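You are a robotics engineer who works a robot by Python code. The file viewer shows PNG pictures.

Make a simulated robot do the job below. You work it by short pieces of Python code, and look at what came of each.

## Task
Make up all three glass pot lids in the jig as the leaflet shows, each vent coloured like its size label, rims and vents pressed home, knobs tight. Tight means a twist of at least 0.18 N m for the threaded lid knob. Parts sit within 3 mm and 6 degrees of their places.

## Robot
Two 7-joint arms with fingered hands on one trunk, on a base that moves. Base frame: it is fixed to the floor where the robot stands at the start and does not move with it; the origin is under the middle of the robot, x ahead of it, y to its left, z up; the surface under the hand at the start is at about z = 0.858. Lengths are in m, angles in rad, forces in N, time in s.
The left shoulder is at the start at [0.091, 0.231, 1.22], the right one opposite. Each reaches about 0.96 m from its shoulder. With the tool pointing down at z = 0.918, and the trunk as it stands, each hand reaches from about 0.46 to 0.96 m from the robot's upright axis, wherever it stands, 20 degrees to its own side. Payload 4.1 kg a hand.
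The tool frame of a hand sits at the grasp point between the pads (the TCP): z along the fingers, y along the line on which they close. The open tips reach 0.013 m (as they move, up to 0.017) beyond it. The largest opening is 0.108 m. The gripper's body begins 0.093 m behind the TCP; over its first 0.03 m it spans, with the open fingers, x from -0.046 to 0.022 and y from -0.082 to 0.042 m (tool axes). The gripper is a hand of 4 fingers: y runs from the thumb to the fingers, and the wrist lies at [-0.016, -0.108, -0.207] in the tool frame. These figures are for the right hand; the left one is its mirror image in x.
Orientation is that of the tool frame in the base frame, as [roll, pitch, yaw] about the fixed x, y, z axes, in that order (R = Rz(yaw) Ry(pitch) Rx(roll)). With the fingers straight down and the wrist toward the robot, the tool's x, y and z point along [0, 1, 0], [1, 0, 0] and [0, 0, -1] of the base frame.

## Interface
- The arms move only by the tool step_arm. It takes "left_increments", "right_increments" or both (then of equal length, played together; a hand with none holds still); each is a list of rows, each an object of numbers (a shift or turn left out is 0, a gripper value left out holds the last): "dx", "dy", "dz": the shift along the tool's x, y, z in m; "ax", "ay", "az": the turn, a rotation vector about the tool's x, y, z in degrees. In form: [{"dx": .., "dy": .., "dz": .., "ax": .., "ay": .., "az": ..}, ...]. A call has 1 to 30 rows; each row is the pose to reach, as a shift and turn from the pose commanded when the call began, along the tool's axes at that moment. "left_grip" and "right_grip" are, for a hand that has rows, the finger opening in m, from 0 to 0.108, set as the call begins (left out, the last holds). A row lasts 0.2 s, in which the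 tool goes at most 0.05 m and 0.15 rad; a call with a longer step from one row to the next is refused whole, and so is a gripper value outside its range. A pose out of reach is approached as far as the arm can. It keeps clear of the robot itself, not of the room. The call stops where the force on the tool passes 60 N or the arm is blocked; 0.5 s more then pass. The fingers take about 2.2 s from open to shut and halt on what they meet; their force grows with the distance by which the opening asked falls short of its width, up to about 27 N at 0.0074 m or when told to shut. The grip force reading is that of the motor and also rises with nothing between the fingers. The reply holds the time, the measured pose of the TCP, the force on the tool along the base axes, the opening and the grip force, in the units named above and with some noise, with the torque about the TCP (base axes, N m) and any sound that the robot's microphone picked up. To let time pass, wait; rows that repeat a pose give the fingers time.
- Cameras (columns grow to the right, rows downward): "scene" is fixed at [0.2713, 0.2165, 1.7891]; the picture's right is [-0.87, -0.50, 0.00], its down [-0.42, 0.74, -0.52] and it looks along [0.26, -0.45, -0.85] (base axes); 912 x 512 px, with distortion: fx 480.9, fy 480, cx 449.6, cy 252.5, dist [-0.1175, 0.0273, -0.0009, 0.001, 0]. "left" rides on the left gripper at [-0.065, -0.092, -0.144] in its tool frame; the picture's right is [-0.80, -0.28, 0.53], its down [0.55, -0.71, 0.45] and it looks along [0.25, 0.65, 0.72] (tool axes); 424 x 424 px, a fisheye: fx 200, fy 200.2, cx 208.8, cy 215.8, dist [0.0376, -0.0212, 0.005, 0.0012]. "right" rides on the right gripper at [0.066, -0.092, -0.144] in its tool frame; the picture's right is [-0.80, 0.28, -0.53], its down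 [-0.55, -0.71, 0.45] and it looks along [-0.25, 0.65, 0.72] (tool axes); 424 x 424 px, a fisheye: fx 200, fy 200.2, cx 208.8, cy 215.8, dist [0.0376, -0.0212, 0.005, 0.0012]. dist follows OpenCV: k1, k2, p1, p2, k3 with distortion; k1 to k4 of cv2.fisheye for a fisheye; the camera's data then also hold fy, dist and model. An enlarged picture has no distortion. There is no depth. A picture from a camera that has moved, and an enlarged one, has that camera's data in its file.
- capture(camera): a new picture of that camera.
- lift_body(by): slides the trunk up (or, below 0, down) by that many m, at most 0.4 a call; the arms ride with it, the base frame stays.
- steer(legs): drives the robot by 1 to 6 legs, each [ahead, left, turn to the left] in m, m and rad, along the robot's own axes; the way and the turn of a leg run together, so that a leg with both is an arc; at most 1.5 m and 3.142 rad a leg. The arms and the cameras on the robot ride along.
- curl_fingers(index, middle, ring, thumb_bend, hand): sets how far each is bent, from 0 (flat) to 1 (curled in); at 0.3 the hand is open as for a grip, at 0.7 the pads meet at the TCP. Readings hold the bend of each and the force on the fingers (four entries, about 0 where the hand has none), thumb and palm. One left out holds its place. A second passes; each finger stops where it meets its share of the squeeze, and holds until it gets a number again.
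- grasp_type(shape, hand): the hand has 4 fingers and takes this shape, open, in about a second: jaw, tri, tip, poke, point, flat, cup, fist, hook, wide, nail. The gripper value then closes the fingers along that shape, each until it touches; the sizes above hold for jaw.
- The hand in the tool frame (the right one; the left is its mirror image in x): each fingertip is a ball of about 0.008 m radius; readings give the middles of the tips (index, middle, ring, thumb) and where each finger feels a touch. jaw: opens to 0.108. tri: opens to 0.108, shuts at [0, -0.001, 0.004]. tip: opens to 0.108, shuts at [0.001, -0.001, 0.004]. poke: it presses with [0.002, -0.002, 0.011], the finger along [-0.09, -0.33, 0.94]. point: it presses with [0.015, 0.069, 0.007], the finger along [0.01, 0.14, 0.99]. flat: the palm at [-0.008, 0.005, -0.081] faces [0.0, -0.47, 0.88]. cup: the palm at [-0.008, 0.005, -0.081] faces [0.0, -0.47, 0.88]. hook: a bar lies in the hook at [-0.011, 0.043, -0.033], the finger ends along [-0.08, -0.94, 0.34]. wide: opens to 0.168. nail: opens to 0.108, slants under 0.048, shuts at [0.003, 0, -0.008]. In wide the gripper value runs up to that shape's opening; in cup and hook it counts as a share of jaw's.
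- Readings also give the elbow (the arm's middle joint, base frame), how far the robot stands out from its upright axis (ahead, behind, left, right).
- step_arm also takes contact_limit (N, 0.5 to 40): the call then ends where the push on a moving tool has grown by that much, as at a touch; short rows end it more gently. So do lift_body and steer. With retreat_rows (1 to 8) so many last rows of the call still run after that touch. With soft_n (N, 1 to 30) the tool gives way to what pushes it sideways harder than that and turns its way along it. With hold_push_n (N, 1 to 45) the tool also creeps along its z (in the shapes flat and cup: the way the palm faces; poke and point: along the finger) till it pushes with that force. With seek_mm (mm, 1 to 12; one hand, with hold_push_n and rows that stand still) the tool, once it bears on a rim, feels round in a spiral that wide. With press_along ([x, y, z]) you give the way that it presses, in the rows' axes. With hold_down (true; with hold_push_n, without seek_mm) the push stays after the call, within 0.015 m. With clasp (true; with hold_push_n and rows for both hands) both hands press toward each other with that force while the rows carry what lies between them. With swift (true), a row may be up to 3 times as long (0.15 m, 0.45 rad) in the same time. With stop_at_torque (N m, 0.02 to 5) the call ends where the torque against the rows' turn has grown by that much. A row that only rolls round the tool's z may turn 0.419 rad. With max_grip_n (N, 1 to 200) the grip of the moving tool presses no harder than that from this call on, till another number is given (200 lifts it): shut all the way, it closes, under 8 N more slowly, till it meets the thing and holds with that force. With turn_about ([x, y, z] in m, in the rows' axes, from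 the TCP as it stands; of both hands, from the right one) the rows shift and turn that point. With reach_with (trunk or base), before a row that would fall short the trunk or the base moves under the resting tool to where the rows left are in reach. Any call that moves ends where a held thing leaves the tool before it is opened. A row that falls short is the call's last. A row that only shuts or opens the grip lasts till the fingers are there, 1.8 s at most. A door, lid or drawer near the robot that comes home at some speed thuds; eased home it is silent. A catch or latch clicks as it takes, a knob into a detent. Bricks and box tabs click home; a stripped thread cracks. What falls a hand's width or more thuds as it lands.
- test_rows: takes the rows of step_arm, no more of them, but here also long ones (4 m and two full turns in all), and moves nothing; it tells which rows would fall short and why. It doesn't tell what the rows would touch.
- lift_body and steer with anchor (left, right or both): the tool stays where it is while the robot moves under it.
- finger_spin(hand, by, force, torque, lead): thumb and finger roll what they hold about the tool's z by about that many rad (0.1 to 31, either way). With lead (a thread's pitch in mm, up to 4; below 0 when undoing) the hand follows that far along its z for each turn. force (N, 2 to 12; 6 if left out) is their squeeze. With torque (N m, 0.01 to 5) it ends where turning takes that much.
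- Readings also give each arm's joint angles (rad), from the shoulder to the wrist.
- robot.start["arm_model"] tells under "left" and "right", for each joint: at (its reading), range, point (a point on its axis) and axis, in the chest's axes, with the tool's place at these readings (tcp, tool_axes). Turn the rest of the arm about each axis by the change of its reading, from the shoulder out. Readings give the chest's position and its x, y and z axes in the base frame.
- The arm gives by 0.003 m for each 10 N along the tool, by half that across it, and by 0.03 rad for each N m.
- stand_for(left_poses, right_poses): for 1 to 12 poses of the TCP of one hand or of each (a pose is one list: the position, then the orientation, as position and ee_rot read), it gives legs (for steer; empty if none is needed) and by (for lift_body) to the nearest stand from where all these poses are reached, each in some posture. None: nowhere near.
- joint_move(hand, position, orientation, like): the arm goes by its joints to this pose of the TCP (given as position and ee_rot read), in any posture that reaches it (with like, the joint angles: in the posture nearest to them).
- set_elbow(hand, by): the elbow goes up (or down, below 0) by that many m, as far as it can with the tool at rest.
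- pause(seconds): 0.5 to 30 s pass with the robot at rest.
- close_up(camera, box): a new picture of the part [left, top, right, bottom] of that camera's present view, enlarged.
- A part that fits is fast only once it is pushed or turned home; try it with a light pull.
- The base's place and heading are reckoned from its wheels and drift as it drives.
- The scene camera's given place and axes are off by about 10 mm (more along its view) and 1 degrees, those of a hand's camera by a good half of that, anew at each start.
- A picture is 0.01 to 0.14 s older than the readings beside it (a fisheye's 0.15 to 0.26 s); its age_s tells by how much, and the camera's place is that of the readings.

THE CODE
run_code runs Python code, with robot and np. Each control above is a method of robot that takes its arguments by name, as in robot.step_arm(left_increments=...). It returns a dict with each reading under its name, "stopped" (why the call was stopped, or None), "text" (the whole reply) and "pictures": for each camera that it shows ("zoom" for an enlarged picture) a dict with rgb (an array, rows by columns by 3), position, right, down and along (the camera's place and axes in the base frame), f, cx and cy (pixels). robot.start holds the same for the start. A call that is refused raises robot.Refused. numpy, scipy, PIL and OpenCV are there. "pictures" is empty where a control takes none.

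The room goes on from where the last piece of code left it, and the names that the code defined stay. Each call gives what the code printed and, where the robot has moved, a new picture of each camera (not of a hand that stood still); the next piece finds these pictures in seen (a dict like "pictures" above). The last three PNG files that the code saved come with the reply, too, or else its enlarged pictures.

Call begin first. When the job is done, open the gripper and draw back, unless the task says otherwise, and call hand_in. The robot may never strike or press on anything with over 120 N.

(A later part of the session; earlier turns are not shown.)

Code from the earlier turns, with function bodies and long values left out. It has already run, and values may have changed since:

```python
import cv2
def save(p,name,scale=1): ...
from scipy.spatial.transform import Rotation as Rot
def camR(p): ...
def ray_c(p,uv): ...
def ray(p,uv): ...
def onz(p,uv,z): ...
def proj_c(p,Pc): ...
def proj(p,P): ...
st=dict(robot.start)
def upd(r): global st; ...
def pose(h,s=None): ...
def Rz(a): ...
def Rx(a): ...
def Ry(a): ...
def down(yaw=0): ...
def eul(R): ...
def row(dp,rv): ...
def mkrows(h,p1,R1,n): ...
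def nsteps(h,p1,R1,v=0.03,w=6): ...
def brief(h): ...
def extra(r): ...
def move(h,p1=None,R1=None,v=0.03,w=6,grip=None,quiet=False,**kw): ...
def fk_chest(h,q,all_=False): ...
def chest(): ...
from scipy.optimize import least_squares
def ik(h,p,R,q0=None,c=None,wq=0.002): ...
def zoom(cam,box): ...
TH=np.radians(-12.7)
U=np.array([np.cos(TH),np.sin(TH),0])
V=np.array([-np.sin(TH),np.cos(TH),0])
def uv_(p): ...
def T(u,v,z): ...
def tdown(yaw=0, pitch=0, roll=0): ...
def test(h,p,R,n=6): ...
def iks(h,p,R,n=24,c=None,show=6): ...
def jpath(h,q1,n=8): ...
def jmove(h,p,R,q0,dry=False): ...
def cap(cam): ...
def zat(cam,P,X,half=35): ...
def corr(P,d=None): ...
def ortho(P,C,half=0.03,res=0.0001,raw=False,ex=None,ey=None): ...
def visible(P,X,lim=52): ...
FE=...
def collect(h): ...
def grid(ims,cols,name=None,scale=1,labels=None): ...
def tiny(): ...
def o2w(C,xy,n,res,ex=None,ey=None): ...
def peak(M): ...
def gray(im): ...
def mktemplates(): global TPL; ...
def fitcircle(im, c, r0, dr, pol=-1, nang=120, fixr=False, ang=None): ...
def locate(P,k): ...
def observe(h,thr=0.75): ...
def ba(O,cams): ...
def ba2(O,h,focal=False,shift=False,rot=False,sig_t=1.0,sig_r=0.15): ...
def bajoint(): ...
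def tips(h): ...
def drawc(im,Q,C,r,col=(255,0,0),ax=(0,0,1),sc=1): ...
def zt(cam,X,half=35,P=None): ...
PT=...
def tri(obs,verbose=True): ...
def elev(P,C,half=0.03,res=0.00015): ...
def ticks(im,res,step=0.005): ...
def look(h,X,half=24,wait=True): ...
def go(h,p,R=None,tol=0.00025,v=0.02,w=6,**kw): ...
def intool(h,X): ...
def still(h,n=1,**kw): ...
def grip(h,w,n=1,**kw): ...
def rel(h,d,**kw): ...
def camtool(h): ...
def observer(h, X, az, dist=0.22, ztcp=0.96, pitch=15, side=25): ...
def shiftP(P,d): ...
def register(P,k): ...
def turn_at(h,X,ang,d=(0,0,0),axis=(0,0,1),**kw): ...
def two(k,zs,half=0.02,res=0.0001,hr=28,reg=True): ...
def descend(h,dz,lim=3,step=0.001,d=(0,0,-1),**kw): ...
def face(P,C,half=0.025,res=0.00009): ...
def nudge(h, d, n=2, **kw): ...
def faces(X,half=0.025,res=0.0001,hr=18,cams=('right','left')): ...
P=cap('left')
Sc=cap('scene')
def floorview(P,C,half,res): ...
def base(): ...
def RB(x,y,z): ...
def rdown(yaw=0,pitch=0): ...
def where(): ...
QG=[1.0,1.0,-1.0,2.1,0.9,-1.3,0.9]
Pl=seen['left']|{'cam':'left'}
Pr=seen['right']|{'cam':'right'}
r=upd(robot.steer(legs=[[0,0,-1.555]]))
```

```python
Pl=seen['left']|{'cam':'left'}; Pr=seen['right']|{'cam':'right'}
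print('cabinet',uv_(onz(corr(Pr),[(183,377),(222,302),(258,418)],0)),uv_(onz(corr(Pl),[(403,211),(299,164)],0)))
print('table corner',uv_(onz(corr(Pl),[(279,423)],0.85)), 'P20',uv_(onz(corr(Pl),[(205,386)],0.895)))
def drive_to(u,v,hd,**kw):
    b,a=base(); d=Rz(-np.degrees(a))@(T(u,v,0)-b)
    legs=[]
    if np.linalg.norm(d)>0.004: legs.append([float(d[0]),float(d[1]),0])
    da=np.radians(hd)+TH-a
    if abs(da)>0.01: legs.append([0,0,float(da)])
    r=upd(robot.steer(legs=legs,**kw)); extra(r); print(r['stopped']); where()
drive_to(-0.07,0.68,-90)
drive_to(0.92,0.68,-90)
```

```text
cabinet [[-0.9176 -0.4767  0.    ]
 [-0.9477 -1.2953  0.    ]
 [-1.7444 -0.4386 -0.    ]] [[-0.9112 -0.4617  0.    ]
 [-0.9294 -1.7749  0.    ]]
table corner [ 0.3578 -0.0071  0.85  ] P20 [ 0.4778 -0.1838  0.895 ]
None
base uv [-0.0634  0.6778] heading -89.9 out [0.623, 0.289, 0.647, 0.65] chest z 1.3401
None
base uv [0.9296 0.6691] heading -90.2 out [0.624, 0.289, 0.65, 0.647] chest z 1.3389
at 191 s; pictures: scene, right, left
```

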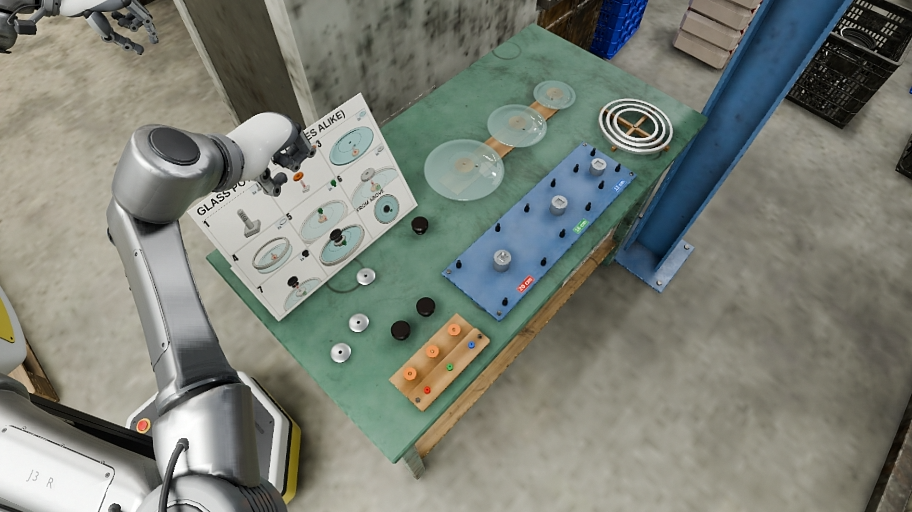

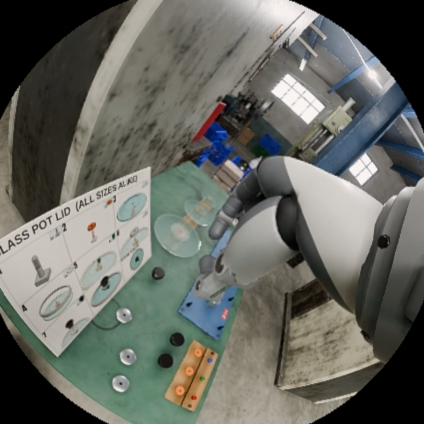

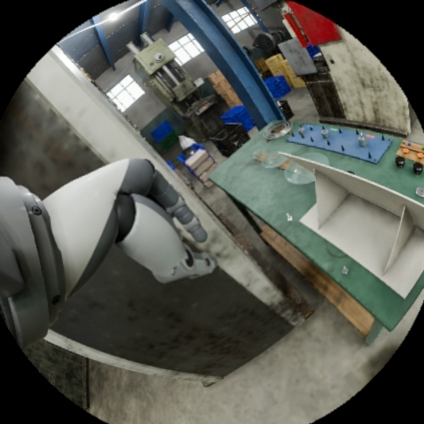

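```python
Pl=seen['left']|{'cam':'left'}; Pr=seen['right']|{'cam':'right'}; Q=corr(Pl)
print('screws',uv_(onz(Q,[(345,271),(290,219)],0.853)))
print('stand base',uv_(onz(Q,[(405,297),(300,221)],0.853)),'table corners',uv_(onz(Q,[(391,330),(209,176)],0.85)))
print('pillar foot',uv_(onz(Q,[(296,324),(314,313),(208,386)],0)))
tri([(Pl,(280,153)),(Pr,(150,167))])
print('P20',uv_(onz(corr(Pr),[(127,356)],0.857)),'vs cap2 0.619 0.124')
move('left',T(1.05,0.06,1.12),tdown(-110),quiet=True); print(st['left_joint angles'])
upd(robot.pause(seconds=0.5))
```

```text
screws [[ 0.9819  0.052   0.853 ]
 [ 0.9493 -0.2276  0.853 ]]
stand base [[ 0.9382  0.2276  0.853 ]
 [ 0.9354 -0.1881  0.853 ]] table corners [[ 1.0183  0.2509  0.85  ]
 [ 0.989  -0.9899  0.85  ]]
pillar foot [[ 1.2251 -0.2315  0.    ]
 [ 1.0871 -0.2029  0.    ]
 [ 2.0288 -0.2231  0.    ]]
tri [ 0.8946 -0.1862  1.1146] miss mm [1.85, 1.85]
P20 [0.6244 0.1168 0.857 ] vs cap2 0.619 0.124
[0.997, 0.922, -0.979, 2.21, 0.799, -1.393, 1.068]
at 194 s; pictures: scene, right, left
```

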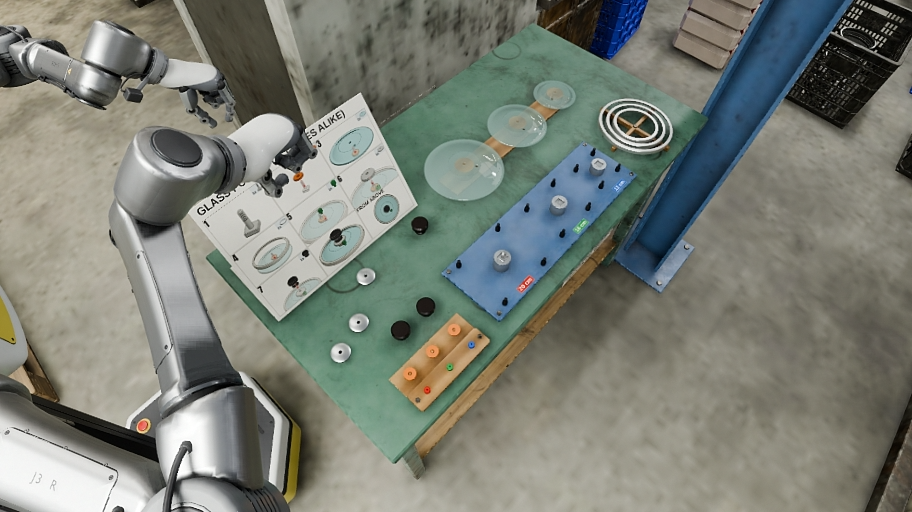

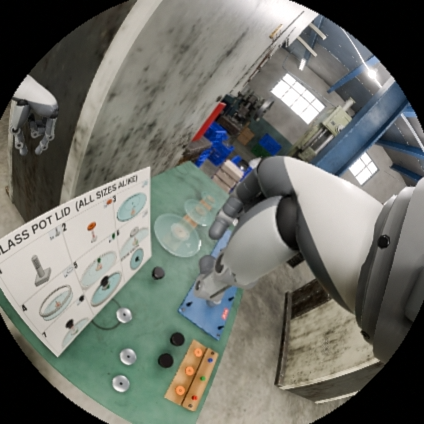

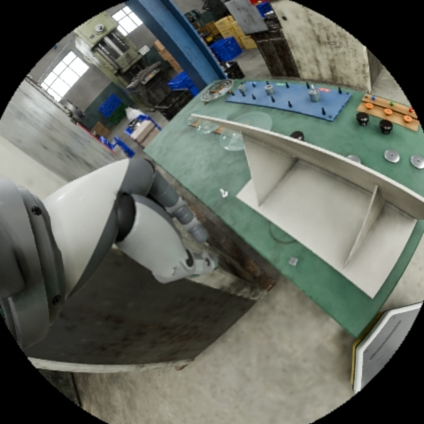

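```python
X3=onz(corr(seen['left']|{'cam':'left'}),(293,262),0.854); print(uv_(X3))
v1=look('left',X3+[0,0,0.01],20)
upd(robot.grasp_type(shape='tri',hand='left'))
for w in (0.02,0.008,0.0):
    still('left',4,grip=w); print(st['left_gripper_width'],st['left_fingertips'],st['left_finger forces'])
still('left',4,grip=0.02)
test('left',np.r_[X3[:2],0.873],tdown(-125))
move('left',np.r_[X3[:2]+T(0.01,0,0)[:2],0.94],tdown(-125),v=0.02,contact_limit=6); print(st['left_joint angles'],uv_(np.array(st['left_elbow'])))
v2=look('left',X3+[0,0,0.01],24)
ims=[]
for v in (v1,v2):
    ims+= [ticks(ortho(v,np.r_[X3[:2],zz],0.02,0.0001),0.0001) for zz in (0.854,0.878)]
grid(ims,4,'a.png')
```

```text
[0.9821 0.0538 0.854 ]
0.0216 [[-0.0086, 0.0182, 0.0033], [0.0084, 0.0178, 0.0045], [0.0272, -0.0075, -0.0596], [0.0007, -0.0193, 0.0029]] [0.0, 0.0, 0.0, 0.0, 0.1, 0.0]
0.0086 [[-0.0095, 0.011, 0.0035], [0.0088, 0.0114, 0.0032], [0.0272, -0.0075, -0.0596], [0.0, -0.0128, 0.0032]] [0.0, 0.0, 0.0, 0.0, 0.0, 0.1]
0.0 [[-0.0096, 0.0062, 0.0051], [0.0097, 0.0024, 0.0031], [0.0273, -0.007, -0.0664], [-0.0021, -0.0025, 0.0017]] [0.1, 0.0, 0.0, 0.0, 0.0, 0.1]
[0.9821 0.0538 0.873 ] every row is in reach | q [ 0.76  0.63 -1.24  1.75  0.46 -0.91  0.82] 0.0 elb [1.34 0.32 1.12]
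left p [ 0.9811 -0.1661  0.9389] rot [-179.7   -0.2  -47.7] F [-0.2, 0.5, 0.1] T [0.0, 0.0, 0.05] w 0.0191 gf 0.1 ff [0.0, 0.0, 0.0, 0.1, 0.0, 0.0] | stop: None
[0.824, 0.726, -1.189, 1.911, 0.56, -1.025, 0.82] [1.3611 0.311  1.1598]
at 211 s; pictures: scene, left, a.png
```

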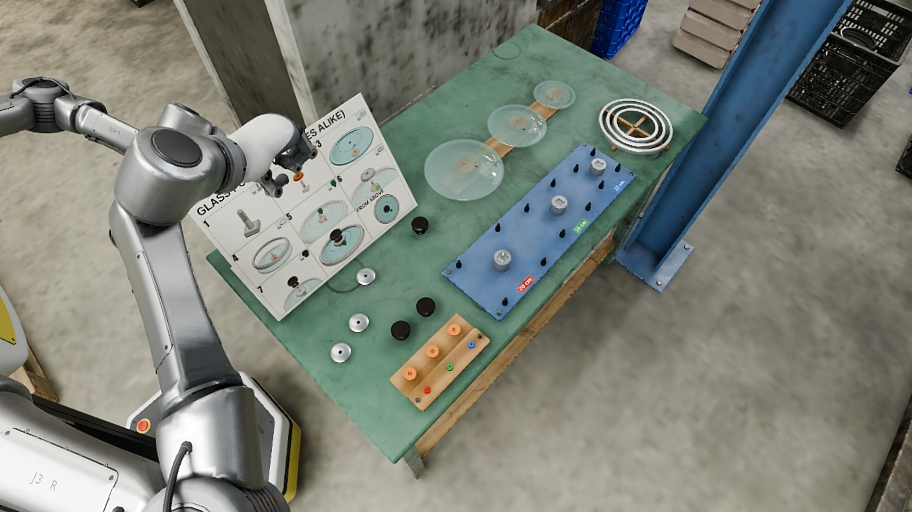

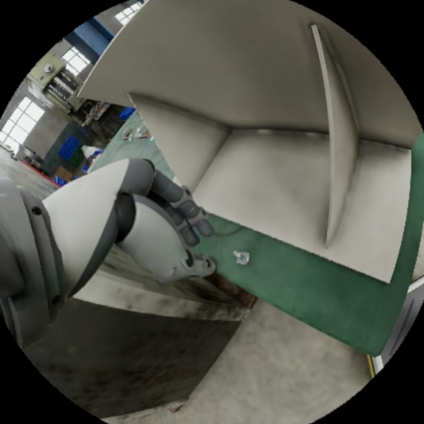

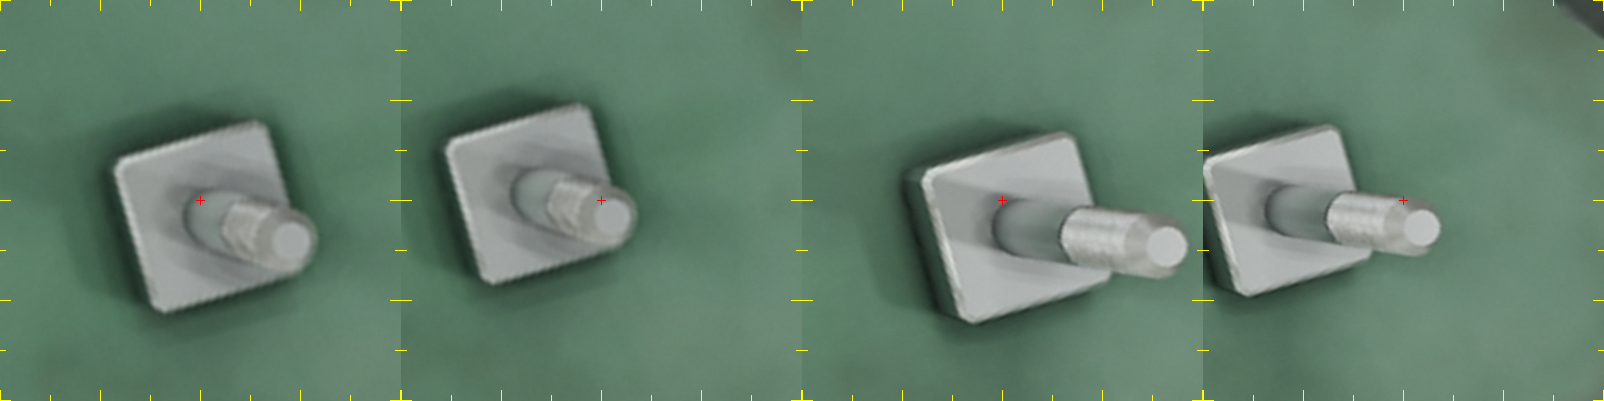

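```python
S3=np.r_[X3[:2],0.878]+T(-0.0028,-0.0018,0)
upd(robot.grasp_type(shape='tip',hand='left')); still('left',5,grip=0.016)
def tcp_for(X,R,off): return np.asarray(X)-R@np.array(off,float)
R=tdown(-125)
pg=tcp_for(S3,R,[-0.0018,-0.0007,-0.005])
go('left',pg+[0,0,0.025],R,contact_limit=5); go('left',pg,R,contact_limit=4); brief('left')
v=look('left',S3-[0,0,0.008],24); print(st['left_fingertips'],intool('left',S3))
def find_top(v,X,res=0.00005,half=0.008,r=0.00175,pol=-1):
    im=ortho(v,X,half,res); n=im.shape[0]; g=im.mean(2).astype(np.float32)
    c,rr,q=fitcircle(g,((n-1)/2,(n-1)/2),r/res,0.0006/res,pol)
    return o2w(X,c,n,res),rr*res,q
Q=corr(v); im=v['rgb'].copy()
for t in tips('left')[[0,3]]: drawc(im,Q,t,0.0065,ax=t-Q['position'])
grid([im,ticks(ortho(v,S3,0.021,0.0001),0.0001)],2,'a.png')
```

```text
left p [ 0.967  -0.1657  0.8727] rot [-179.9   -0.1  -47.7] F [0.8, -0.3, -0.1] T [0.0, -0.01, -0.02] w 0.0155 gf 0.1 ff [0.1, 0.1, 0.0, 0.0, 0.0, 0.0] | stop: None
[[0.0002, 0.0159, 0.0042], [0.008, -0.004, -0.0493], [0.0273, -0.0078, -0.0591], [-0.0003, -0.0171, 0.0029]] [-0.0006 -0.0003 -0.0055]
at 223 s; pictures: scene, left, a.png
```

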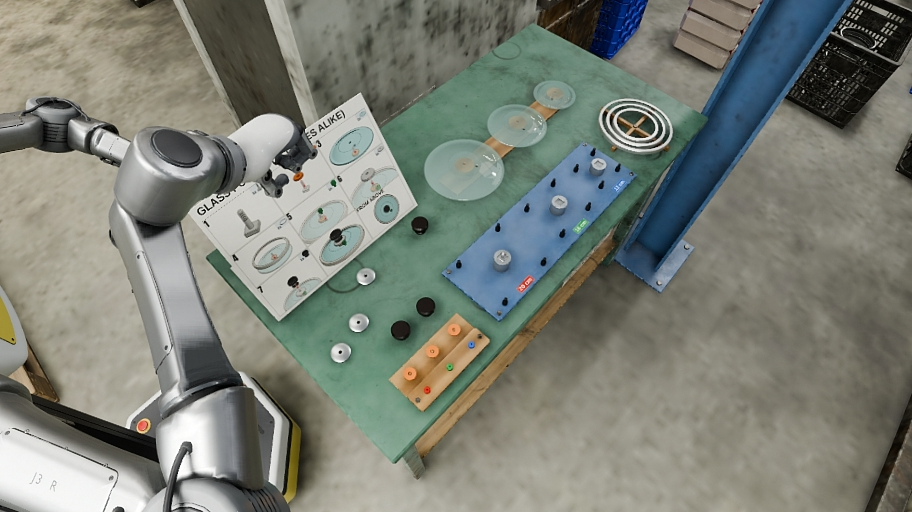

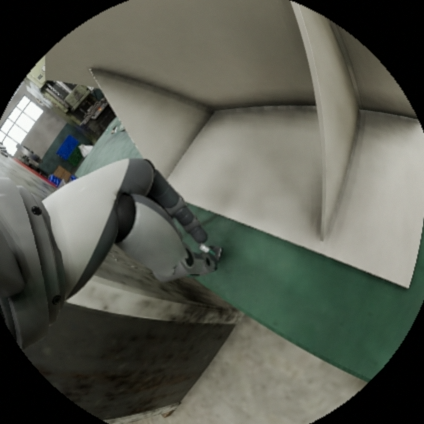

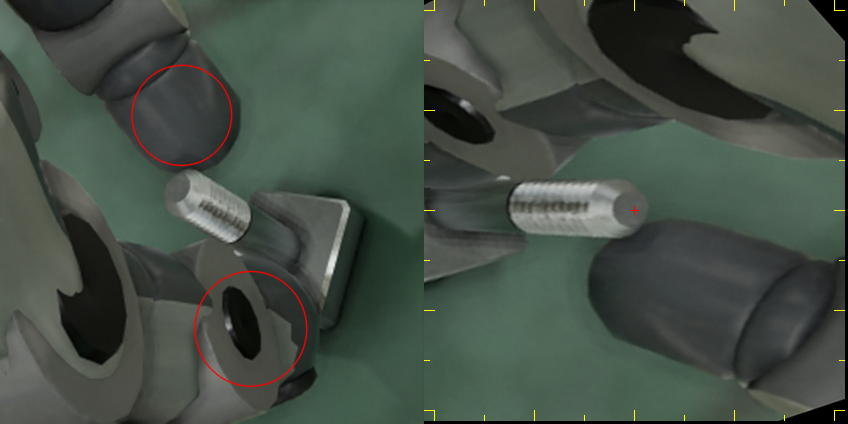

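```python
def tn(h,d,n=2,hold=0):
    rows=[row(np.array(d)*(i+1)/n,[0,0,0]) for i in range(n)]; rows+=[rows[-1]]*hold
    return upd(robot.step_arm(**{h+'_increments':rows}))
cum=np.zeros(3); base0=intool('left',S3)
for d in [(0.0005,0,0),(0.0005,0,0),(0.0005,0,0),(0,0,0),(0,0,0),(-0.0005,0,0),(-0.0005,0,0),(0,0.0005,0),(0,0.0005,0),(0,-0.0005,0),(0,-0.0005,0)]:
    t0=st['time_s']; tn('left',d,1); cum+=d; a=(base0-intool('left',S3))*1000; t1=st['time_s']; upd(robot.pause(seconds=1.5)); b=(base0-intool('left',S3))*1000
    print(cum*1000,a.round(1),b.round(1),round(t1-t0,1),st['left_ee_rot'])
tiny()
```

```text
[0.5 0.  0. ] [ 1.2  0.7 -1.1] [ 1.3  0.6 -1. ] 0.5 [-3.14, -0.001, -0.833]
[1. 0. 0.] [1.3 1.3 0.1] [1.1 1.3 0.1] 0.4 [-3.14, -0.001, -0.833]
[1.5 0.  0. ] [1.4 0.7 0. ] [ 2.   1.2 -0.1] 0.4 [-3.14, -0.001, -0.833]
[1.5 0.  0. ] [ 2.   1.2 -0.1] [ 2.   1.2 -0.1] 0.3 [-3.14, -0.001, -0.833]
[1.5 0.  0. ] [ 2.   1.2 -0.1] [ 2.   1.2 -0.1] 0.3 [-3.14, -0.001, -0.833]
[1. 0. 0.] [ 1. -0.  0.] [ 0.8 -0.   0.1] 0.4 [-3.14, -0.001, -0.833]
[0.5 0.  0. ] [0.8 0.3 0.1] [0.7 0.2 0.2] 0.4 [-3.14, -0.001, -0.833]
[0.5 0.5 0. ] [0.7 0.2 0.2] [0.7 0.2 0.2] 0.3 [-3.14, -0.001, -0.833]
[0.5 1.  0. ] [ 0.9  1.9 -1.2] [ 0.9  1.9 -1.2] 0.4 [-3.14, -0.001, -0.833]
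[0.5 0.5 0. ] [ 0.3  1.3 -0.8] [ 0.4  1.3 -0.8] 0.5 [-3.14, -0.001, -0.833]
[0.5 0.  0. ] [ 0.   0.1 -0.3] [ 0.1  0.1 -0.3] 0.5 [-3.14, -0.001, -0.833]
at 244 s; pictures: scene, t.png
```

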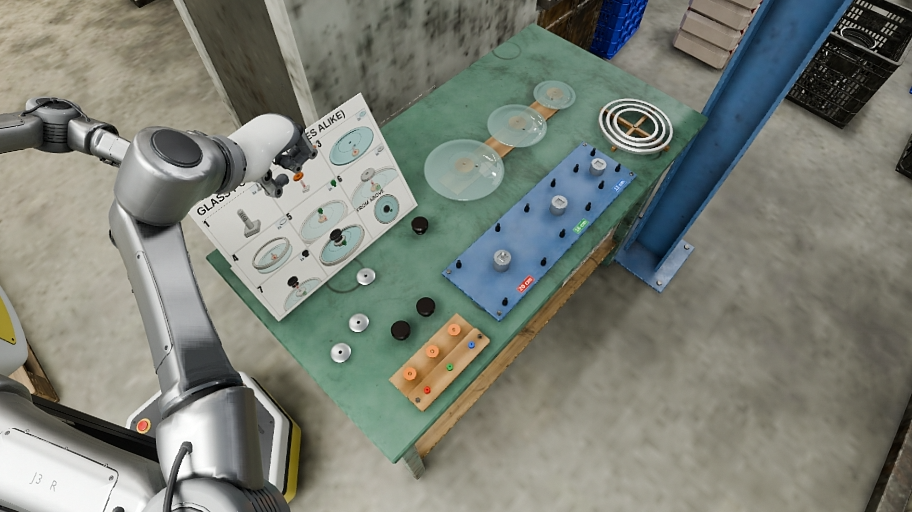

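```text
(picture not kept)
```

```python
def fine(h,p,tol=0.0003,tolz=0.0007,it=14,gain=0.5):
    for i in range(it):
        a,R=pose(h); e=np.asarray(p)-a
        if np.linalg.norm(e[:2])<tol and abs(e[2])<tolz: break
        r=tn(h,R.T@(e*gain),1,3)
        if r['stopped']: print(r['stopped']); break
    e=pose(h)[0]-p; print('fine',i,(uv_(e)*1000).round(2)); return e
def go(h,p,R=None,v=0.02,w=6,tol=0.0003,**kw):
    R=pose(h)[1] if R is None else R
    r=move(h,p,R,v=v,w=w,quiet=True,**kw)
    if r['stopped']: return r
    if np.degrees(Rot.from_matrix(pose(h)[1].T@R).magnitude())>0.4: r=move(h,p,R,quiet=True)
    if tol: fine(h,p,tol,max(tol,0.0007))
    return r
pg=tcp_for(S3+T(0,0.0003,0),pose('left')[1],[-0.0018,-0.0007,-0.005])
fine('left',pg)
grip('left',0.0,3,max_grip_n=6); upd(robot.pause(seconds=1)); brief('left'); print(st['left_fingertips'])
rel('left',[0,0,0.012],v=0.006); upd(robot.pause(seconds=2)); brief('left'); print(st['left_fingertips'])
g2=look('left',pose('left')[0]-[0,0,0.005],24,False); save(g2,'a.png')
```

```text
fine 5 [ 0.1  -0.13 -0.3 ]
left p [ 0.9676 -0.1661  0.8729] rot [-179.9   -0.1  -47.7] F [-0.3, 0.2, 0.6] T [-0.03, 0.0, 0.05] w 0.0 gf 5.8 ff [5.8, 0.0, 0.0, 0.1, 6.0, 0.1] | stop: None
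left p [ 0.9676 -0.1661  0.873 ] rot [-179.9   -0.1  -47.7] F [0.9, 0.3, 1.1] T [0.0, -0.01, 0.0] w 0.0 gf 6.1 ff [6.2, 0.0, 0.1, 0.0, 6.3, 0.0] | stop: None
[[-0.0018, 0.0084, 0.0052], [0.0088, -0.003, -0.0629], [0.0273, -0.0043, -0.0711], [-0.0015, -0.0083, 0.0035]]
left p [ 0.9684 -0.1658  0.884 ] rot [-179.9   -0.1  -47.7] F [0.1, 0.3, 0.1] T [0.0, -0.02, 0.0] w 0.0 gf 6.2 ff [6.0, 0.0, 0.0, 0.0, 6.0, 0.0] | stop: None
left p [ 0.9682 -0.1663  0.884 ] rot [-179.9   -0.1  -47.7] F [-0.2, 0.2, 0.1] T [0.0, 0.02, 0.01] w 0.0 gf 6.0 ff [6.0, 0.0, 0.0, 0.1, 6.0, 0.1] | stop: None
[[-0.0018, 0.0084, 0.0052], [0.0088, -0.003, -0.0629], [0.0273, -0.0043, -0.0711], [-0.0015, -0.0083, 0.0035]]
at 255 s; pictures: scene, left, a.png
```

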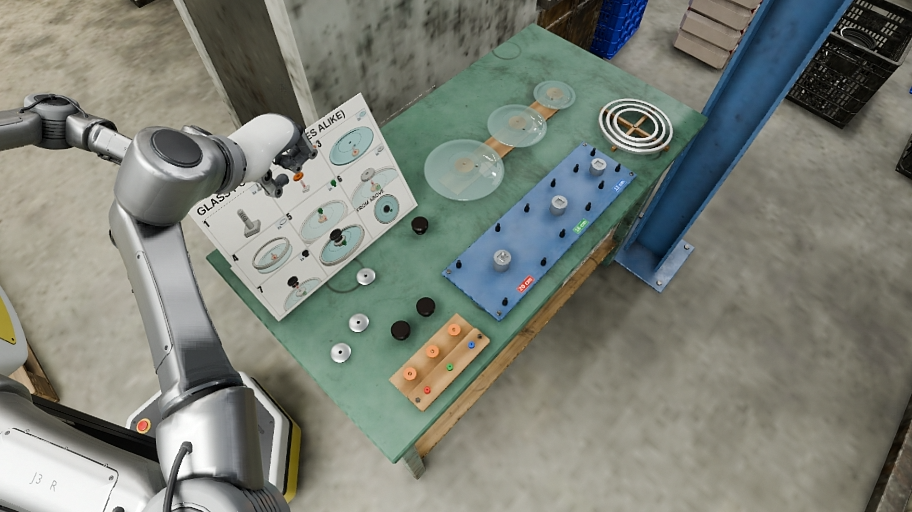

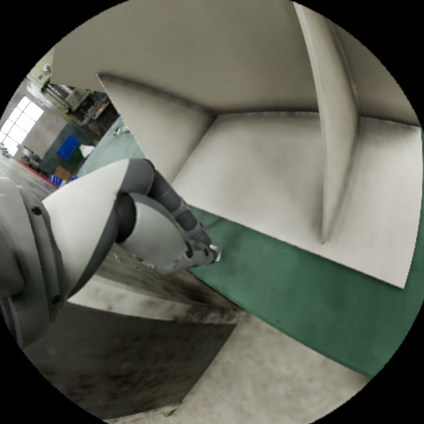

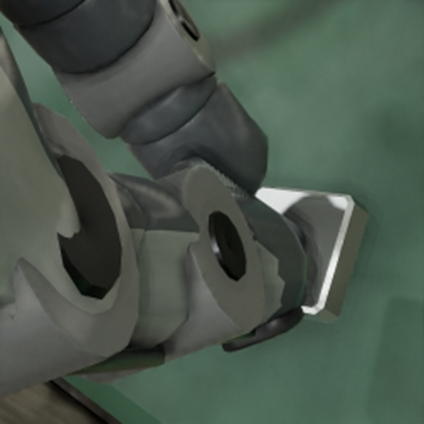

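```python
rows=[row([0.006*s,0.006*s,0],[0,0,0]) for s in (1,-1,1,-1,1,-1,0,0)]
upd(robot.step_arm(left_increments=rows)); upd(robot.pause(seconds=3)); brief('left'); print(st['left_fingertips'])
g3=look('left',pose('left')[0]-[0,0,0.005],24,False)
move('left',T(0.99,0.05,1.0),v=0.02,quiet=True); move('left',T(0.99,0.05,1.2),tdown(-115),v=0.02); print(st['left_joint angles'])
Pr=cap('right'); print(proj(corr(Pr),pose('left')[0]))
vr=look('right',pose('left')[0]-[0,0,0.005],20)
grid([g3['rgb'],face(vr,pose('left')[0]-[0,0,0.005],0.03,0.00014)],2,'a.png')
```

```text
left p [ 0.9679 -0.1669  0.8841] rot [-179.9   -0.1  -47.7] F [-0.4, 0.0, 0.8] T [-0.02, -0.02, 0.03] w 0.0001 gf 5.7 ff [5.5, 0.1, 0.0, 0.0, 5.5, 0.0] | stop: None
[[-0.0018, 0.0084, 0.0052], [0.0088, -0.003, -0.0629], [0.0273, -0.0043, -0.0711], [-0.0015, -0.0083, 0.0035]]
left p [ 0.9766 -0.1653  1.2017] rot [179.9  -0.2 -37.8] F [0.5, 0.0, -0.8] T [0.01, -0.04, -0.01] w 0.0 gf 6.0 ff [6.1, 0.0, 0.0, 0.0, 6.2, 0.0] | stop: None
[1.211, 0.831, -0.951, 2.152, 0.977, -1.473, 1.045]
[[ 52.8799 128.0239]]
at 264 s; pictures: scene, left, a.png
```

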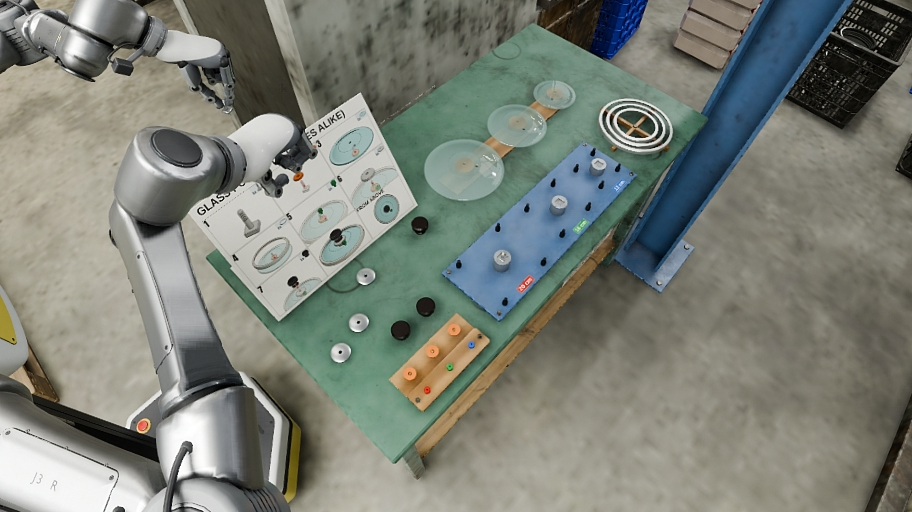

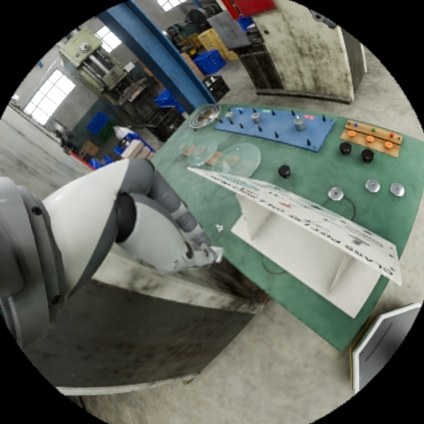

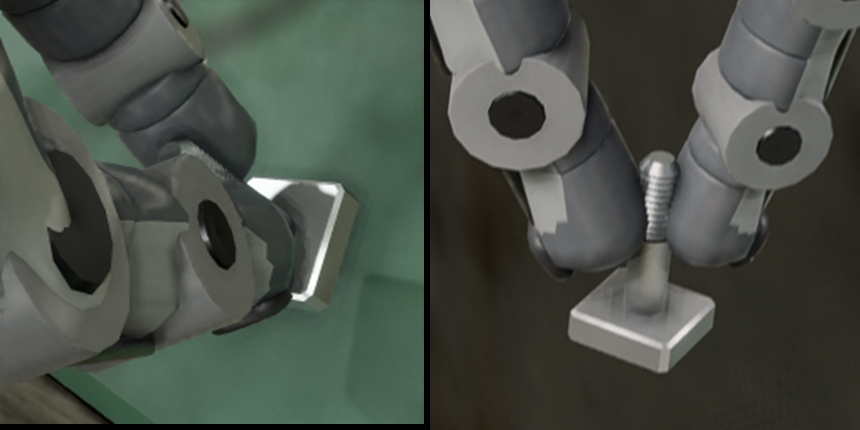

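```python
move('left',RB(0.6,0.15,1.22),rdown(-20),v=0.02,quiet=True)
drive_to(-0.07,0.67,-90); brief('left')
drive_to(-0.07,0.39,0); brief('left')
drive_to(-0.06,-0.27,0); brief('left')
```

```text
None
base uv [-0.061   0.6702] heading -89.3 out [0.653, 0.289, 0.572, 0.65] chest z 1.3428
left p [0.1043 0.0485 1.2205] rot [-180.    -0.3  -32.1] F [-0.4, -0.2, 0.4] T [0.0, -0.01, 0.03] w 0.0004 gf 3.1 ff [3.5, 0.1, 0.0, 0.0, 3.5, 0.1] | stop: None
None
base uv [-0.0709  0.3848] heading 0.6 out [0.653, 0.289, 0.572, 0.65] chest z 1.3415
left p [0.633  0.4116 1.22  ] rot [-179.9   -0.3   57.8] F [0.1, 0.5, -0.3] T [-0.01, 0.01, 0.0] w 0.0016 gf 4.1 ff [4.3, 0.0, 0.0, 0.1, 4.0, 0.0] | stop: None
None
base uv [-0.0691 -0.2562] heading -0.9 out [0.653, 0.289, 0.572, 0.651] chest z 1.3436
left p [ 0.4921 -0.2287  1.2208] rot [-179.9   -0.2   56.6] F [-0.4, 0.1, 0.1] T [0.01, -0.02, 0.04] w 0.0 gf 4.6 ff [4.2, 0.0, 0.0, 0.0, 4.1, 0.0] | stop: None
at 282 s; pictures: scene, right, left
```

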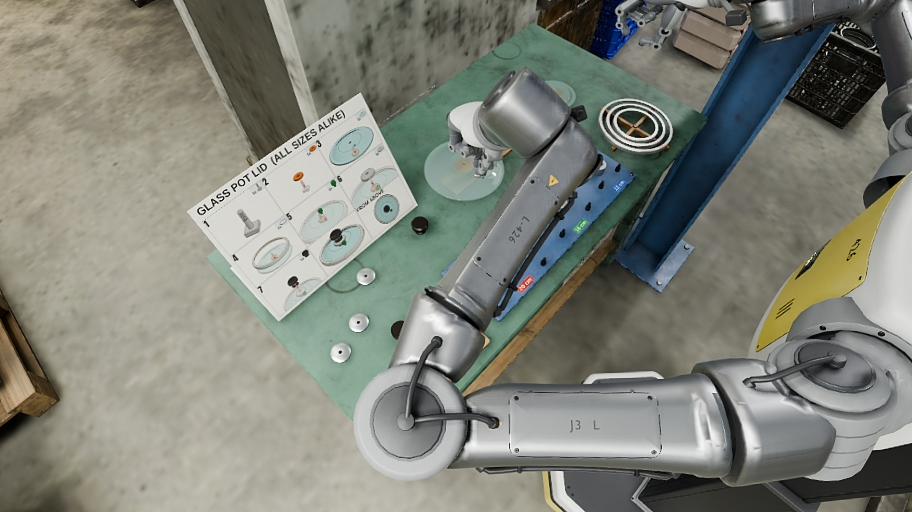

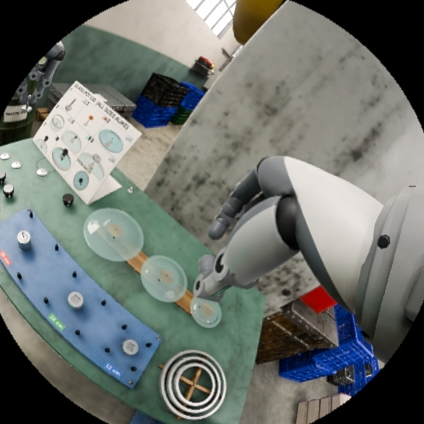

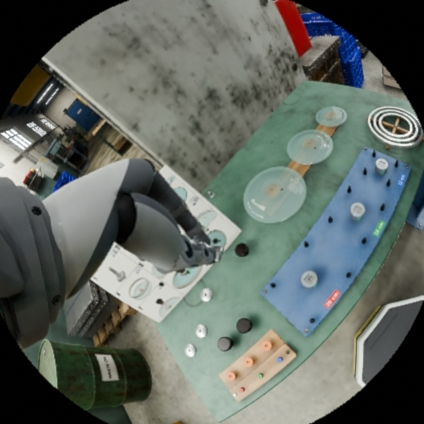

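```python
def relocate(h,keys=None,apply=True):
    upd(robot.pause(seconds=0.5)); P=cap(h); A=[];B=[]
    for k in keys or ['L20','L16','L12','P20','P16','P12']:
        X=FE[k]
        if not visible(P,X,56): continue
        z=zt(h,X,max(20,200*0.045/np.linalg.norm(X-P['position'])),P)
        Y,s_,r_=locate(z,k); print(k,round(float(s_),2),(uv_(Y-X)*1000).round(1)[:2],end='; ')
        if s_>0.75: A.append(X[:2]); B.append(Y[:2])
    A=np.array(A);B=np.array(B); a=A-A.mean(0); b=B-B.mean(0)
    ang=np.arctan2(np.sum(a[:,0]*b[:,1]-a[:,1]*b[:,0]),np.sum(a*b)) if len(A)>1 and np.ptp(A,axis=0).max()>0.12 else 0
    M=Rz(np.degrees(ang)); t=np.r_[B.mean(0),0]-M@np.r_[A.mean(0),0]
    print('\n rot',round(np.degrees(ang),2),'shift',(uv_(np.r_[B.mean(0)-A.mean(0),0])*1000).round(1))
    if apply:
        for D in (FE,PT):
            for k in D: D[k]=M@D[k]+t
    return M,t
move('right',T(0.55,-0.66,1.12),tdown(30),quiet=True)
move('left',T(0.5,-0.33,1.0),tdown(-52.6),v=0.02)
relocate('left'); tiny()
```

```text
left p [ 0.4142 -0.4332  0.9995] rot [179.9  -0.1  24.5] F [-0.3, -0.3, 0.2] T [-0.01, 0.0, 0.0] w 0.0005 gf 4.7 ff [4.3, 0.0, 0.1, 0.1, 4.3, 0.0] | stop: None
L20 0.96 [11.6  5.5]; L16 0.95 [15.   4.5]; L12 0.97 [17.6  3.4]; P20 0.89 [12.1  6.3]; P16 0.43 [12.7  5.4]; P12 0.36 [12.1  5.7]; 
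 rot 0.9 shift [14.1  4.9  0. ]
at 289 s; pictures: scene, right, left, t.png
```

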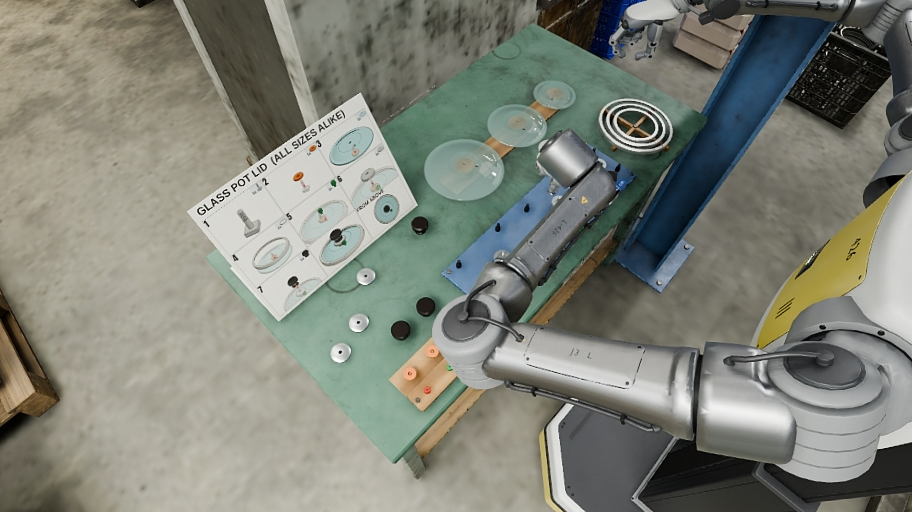

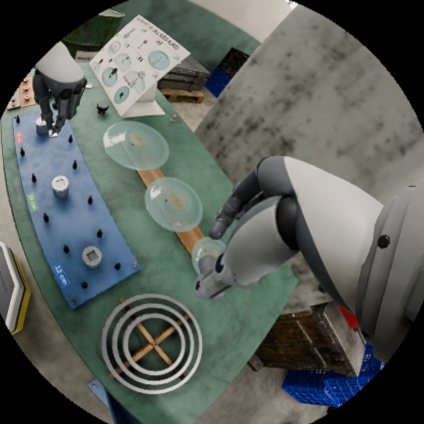

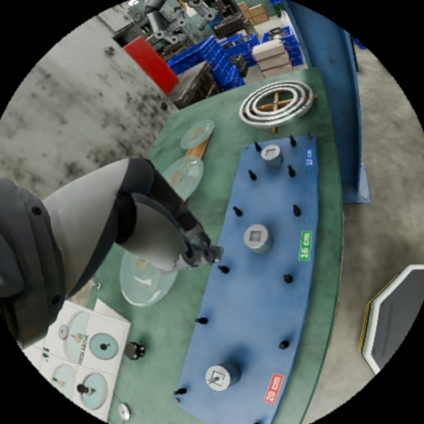

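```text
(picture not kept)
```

```python
relocate('left')
PAN=[]
def panel(P,C,half,res,mode='face'):
    Q=corr(P); C=np.asarray(C,float)
    if mode=='face':
        d=C-Q['position']; d/=np.linalg.norm(d); ex=np.cross(d,[0,0,1.]); ex/=np.linalg.norm(ex); ey=np.cross(d,ex)
    elif mode=='elev':
        d=C-Q['position']; d[2]=0; d/=np.linalg.norm(d); ex=np.cross(d,[0,0,1.]); ey=np.array([0,0,-1.])
    else: ex,ey=-V,-U
    im=np.ascontiguousarray(ortho(P,C,half,res,ex=ex,ey=ey))
    return dict(P=P,C=C,ex=ex,ey=ey,res=res,n=im.shape[0],im=im,mode=mode)
def p2w(pn,x,y): return o2w(pn['C'],(x,y),pn['n'],pn['res'],pn['ex'],pn['ey'])
def w2p(pn,X):
    X=np.asarray(X,float).reshape(-1,3); c=corr(pn['P'])['position']; nrm=np.cross(pn['ex'],pn['ey'])
    d=X-c; t=((pn['C']-c)@nrm)/(d@nrm); Y=c+d*t[:,None]-pn['C']
    return np.c_[Y@pn['ex'],Y@pn['ey']]/pn['res']+(pn['n']-1)/2
def show(pans,cols=None,name='a.png',tk=False):
    global PAN,PCOLS
    PAN=pans; PCOLS=cols or len(pans)
    grid([ticks(p['im'],p['res']) if tk else p['im'] for p in pans],PCOLS,name)
def click(x,y):
    n=max(p['n'] for p in PAN); i=int(y//n)*PCOLS+int(x//n); pn=PAN[i]
    return pn['P'], proj(corr(pn['P']),p2w(pn,x%n,y%n))[0]
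def poly(pn,X,col=(255,0,0),closed=True):
    cv2.polylines(pn['im'],[np.round(w2p(pn,X)*16).astype(np.int32)],closed,col,1,cv2.LINE_AA,4)
def circ(C,r,R=np.eye(3),n=72):
    a=np.linspace(0,2*np.pi,n,endpoint=False); return np.asarray(C)+(np.c_[np.cos(a),np.sin(a),0*a]*r)@R.T
def views(X,half,cams=('right','left'),wait=0.5):
    out=[]
    if wait: upd(robot.pause(seconds=wait))
    for c in cams:
        P=cap(c); dist=np.linalg.norm(X-P['position'])
        out.append(zt(c,X,max(14,P['f']*half*1.15/dist),P))
    return out
k='P16'; C=FE[k]
p,R=observer('right',C,68,ztcp=0.96); test('right',p,R); move('right',p+[0,0,0.06],R,quiet=True); move('right',p,R,quiet=True); print(uv_(np.array(st['right_elbow'])))
go('left',C+[0,0,0.035],tdown(-51.7),v=0.015); brief('left')
vs=[register(v,k) for v in views(C+[0,0,0.012],0.032)]; print([v[1:] for v in vs]); vr,vl=[v[0] for v in vs]
show([panel(v,C+[0,0,0.017],0.028,0.00008) for v in (vr,vl)])
```

```text
L20 0.96 [-0.1  1. ]; L16 0.95 [ 0.1 -0. ]; L12 0.96 [-0.1 -0.9]; P20 0.89 [0.3 0.6]; P16 1.0 [ 0.1 -0.5]; P12 0.85 [ 0.3 -0.7]; 
 rot -0.01 shift [ 0.1 -0.1  0. ]
[ 0.5501 -0.5523  0.96  ] every row is in reach | q [ 0.5   1.16 -0.85  1.9   1.13 -0.46  0.01] 0.0 elb [ 0.15 -0.82  1.21]
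[ 0.1438 -0.8299  1.2181]
fine 10 [ 0.09  0.16 -0.48]
left p [ 0.397  -0.4858  0.9254] rot [-179.8   -0.1   25.6] F [1.1, -0.5, -0.3] T [0.02, -0.03, -0.04] w 0.0029 gf 3.0 ff [3.0, 0.0, 0.1, 0.0, 3.0, 0.0] | stop: None
[(array([-1.89, -0.6 ,  0.  ]), 0.64), (array([ 0.69, -0.24,  0.  ]), 0.57)]
at 304 s; pictures: scene, right, left, a.png
```

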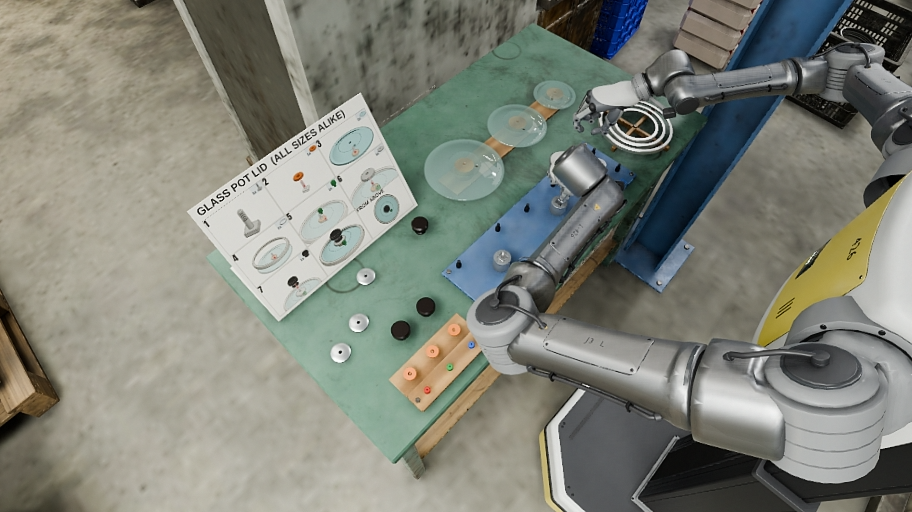

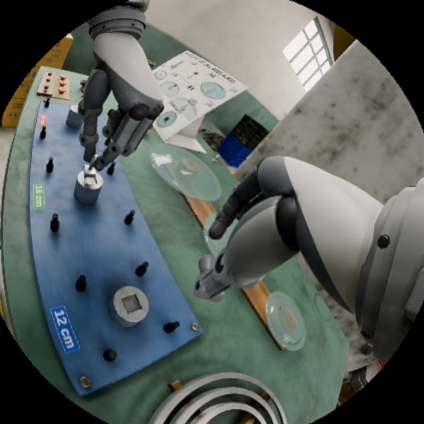

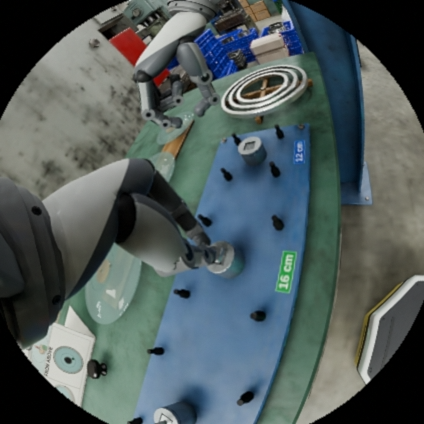

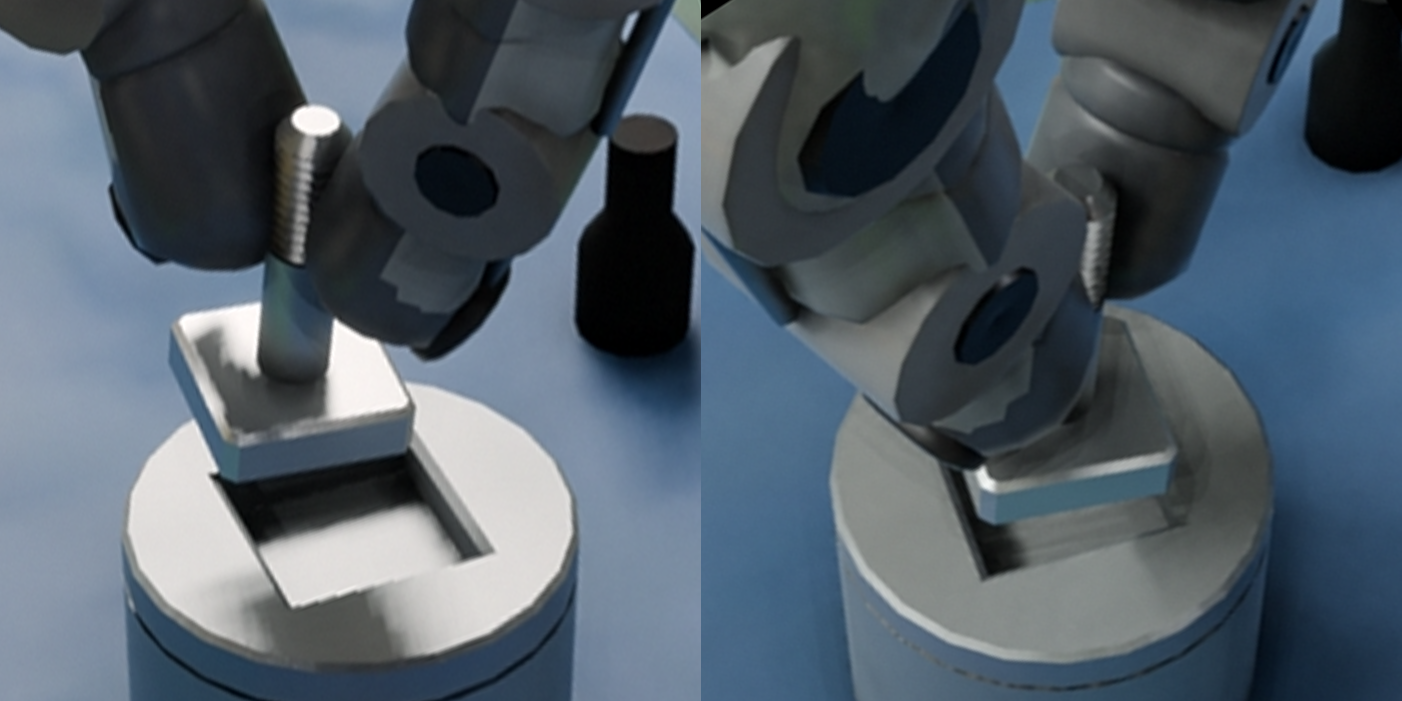

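```python
RT=np.stack([U,V,[0,0,1.]],1)
def fitpose(obs,X0,R0_=None,verbose=True):
    # obs: list of ((P,uv), model point in mm, table axes)
    R0_=RT if R0_ is None else R0_
    L=[(corr(o[0][0]),o[0][1],np.array(o[1])/1000.) for o in obs]; L=[(Q['position'],ray(Q,uv)[0],m) for Q,uv,m in L]
    def f(x):
        R=Rot.from_rotvec(x[3:]).as_matrix()@R0_; out=[]
        for c,d,m in L:
            e=x[:3]+R@m-c; out.append((e-d*(e@d))*1000)
        return np.concatenate(out)
    s=least_squares(f,np.r_[X0,0,0,0],x_scale=[1e-3]*3+[1e-2]*3,loss='soft_l1',f_scale=0.3)
    R=Rot.from_rotvec(s.x[3:]).as_matrix()@R0_
    if verbose: print('pos rel',(uv_(s.x[:3]-X0)*1000).round(2),'rot(u,v,z)',np.degrees(uv_(s.x[3:])).round(1),'res',np.linalg.norm(s.fun.reshape(-1,3),axis=1).round(2))
    return s.x[:3],R
c=7.7
obs=[(click(170,330),(-c,c,-.6)),(click(230,446),(-c,-c,-.6)),(click(413,412),(c,-c,-.6)),(click(315,121),(0,0,24)),(click(294,360),(0,0,0)),
     (click(990,492),(-c,c,-.6)),(click(1174,458),(-c,-c,-.6)),(click(1122,318),(c,-c,-.6)),(click(1080,180),(0,0,24))]
Xs,Rs=fitpose(obs,C)
q=9.15
obs=[(click(210,473),(-q,q,0)),(click(290,607),(-q,-q,0)),(click(496,553),(q,-q,0)),(click(984,581),(-q,q,0)),(click(1187,524),(-q,-q,0))]
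Xp,Rp=fitpose(obs,C)
tiny()
```

```text
pos rel [-4.51  0.91 16.61] rot(u,v,z) [ 4.7  3.2 -2.6] res [0.78 0.11 0.25 0.07 0.06 0.27 0.47 0.02 0.2 ]
pos rel [ 0.16 -0.06  0.08] rot(u,v,z) [0.4 1.1 0.3] res [0.11 0.02 0.17 0.26 0.22]
at 304 s; pictures: t.png
```

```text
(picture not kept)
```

```python
def carry_to(h,Xo,Ro,Xt,Rt,**kw):
    p,R=pose(h); M=Rt@Ro.T
    return go(h,Xt+M@(p-Xo),M@R,**kw)
JYAW=np.degrees(np.arctan2(*(uv_(FE['P12']-FE['P20'])[:2]*[1,-1]))); print(JYAW)
RJ=Rz(JYAW)@RT
carry_to('left',Xs,Rs,C+[0,0,0.007],RJ,v=0.005,w=2); brief('left')
vs=[register(v,k) for v in views(C+[0,0,0.012],0.032)]; print([v[1:] for v in vs]); vr,vl=[v[0] for v in vs]
pans=[panel(v,C+[0,0,0.012],0.024,0.00008) for v in (vr,vl)]
def sq(C,a,R,z=0): return C+np.array([[a,a,z],[a,-a,z],[-a,-a,z],[-a,a,z]])@R.T
def drawscrew(pn,X,R):
    poly(pn,sq(X,0.008,R,-0.0006)); poly(pn,sq(X,0.008,R,-0.004),(255,128,0)); poly(pn,circ(X+R@[0,0,0.024],0.00175,R))
for pn in pans: drawscrew(pn,C+[0,0,0.007],RJ); poly(pn,sq(C,0.00915,RJ),(0,255,0))
show(pans)
```

```text
-0.2721947775154058
fine 13 [1.69 0.74 1.38]
left p [ 0.4024 -0.4855  0.9174] rot [174.6   0.7  27.8] F [0.1, -0.3, 0.1] T [0.0, -0.02, 0.0] w 0.003 gf 3.1 ff [3.0, 0.0, 0.1, 0.1, 2.9, 0.0] | stop: None
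[(array([-1.89, -0.58,  0.  ]), 0.67), (array([-0.09,  1.32,  0.  ]), 0.54)]
at 318 s; pictures: scene, left, a.png
```

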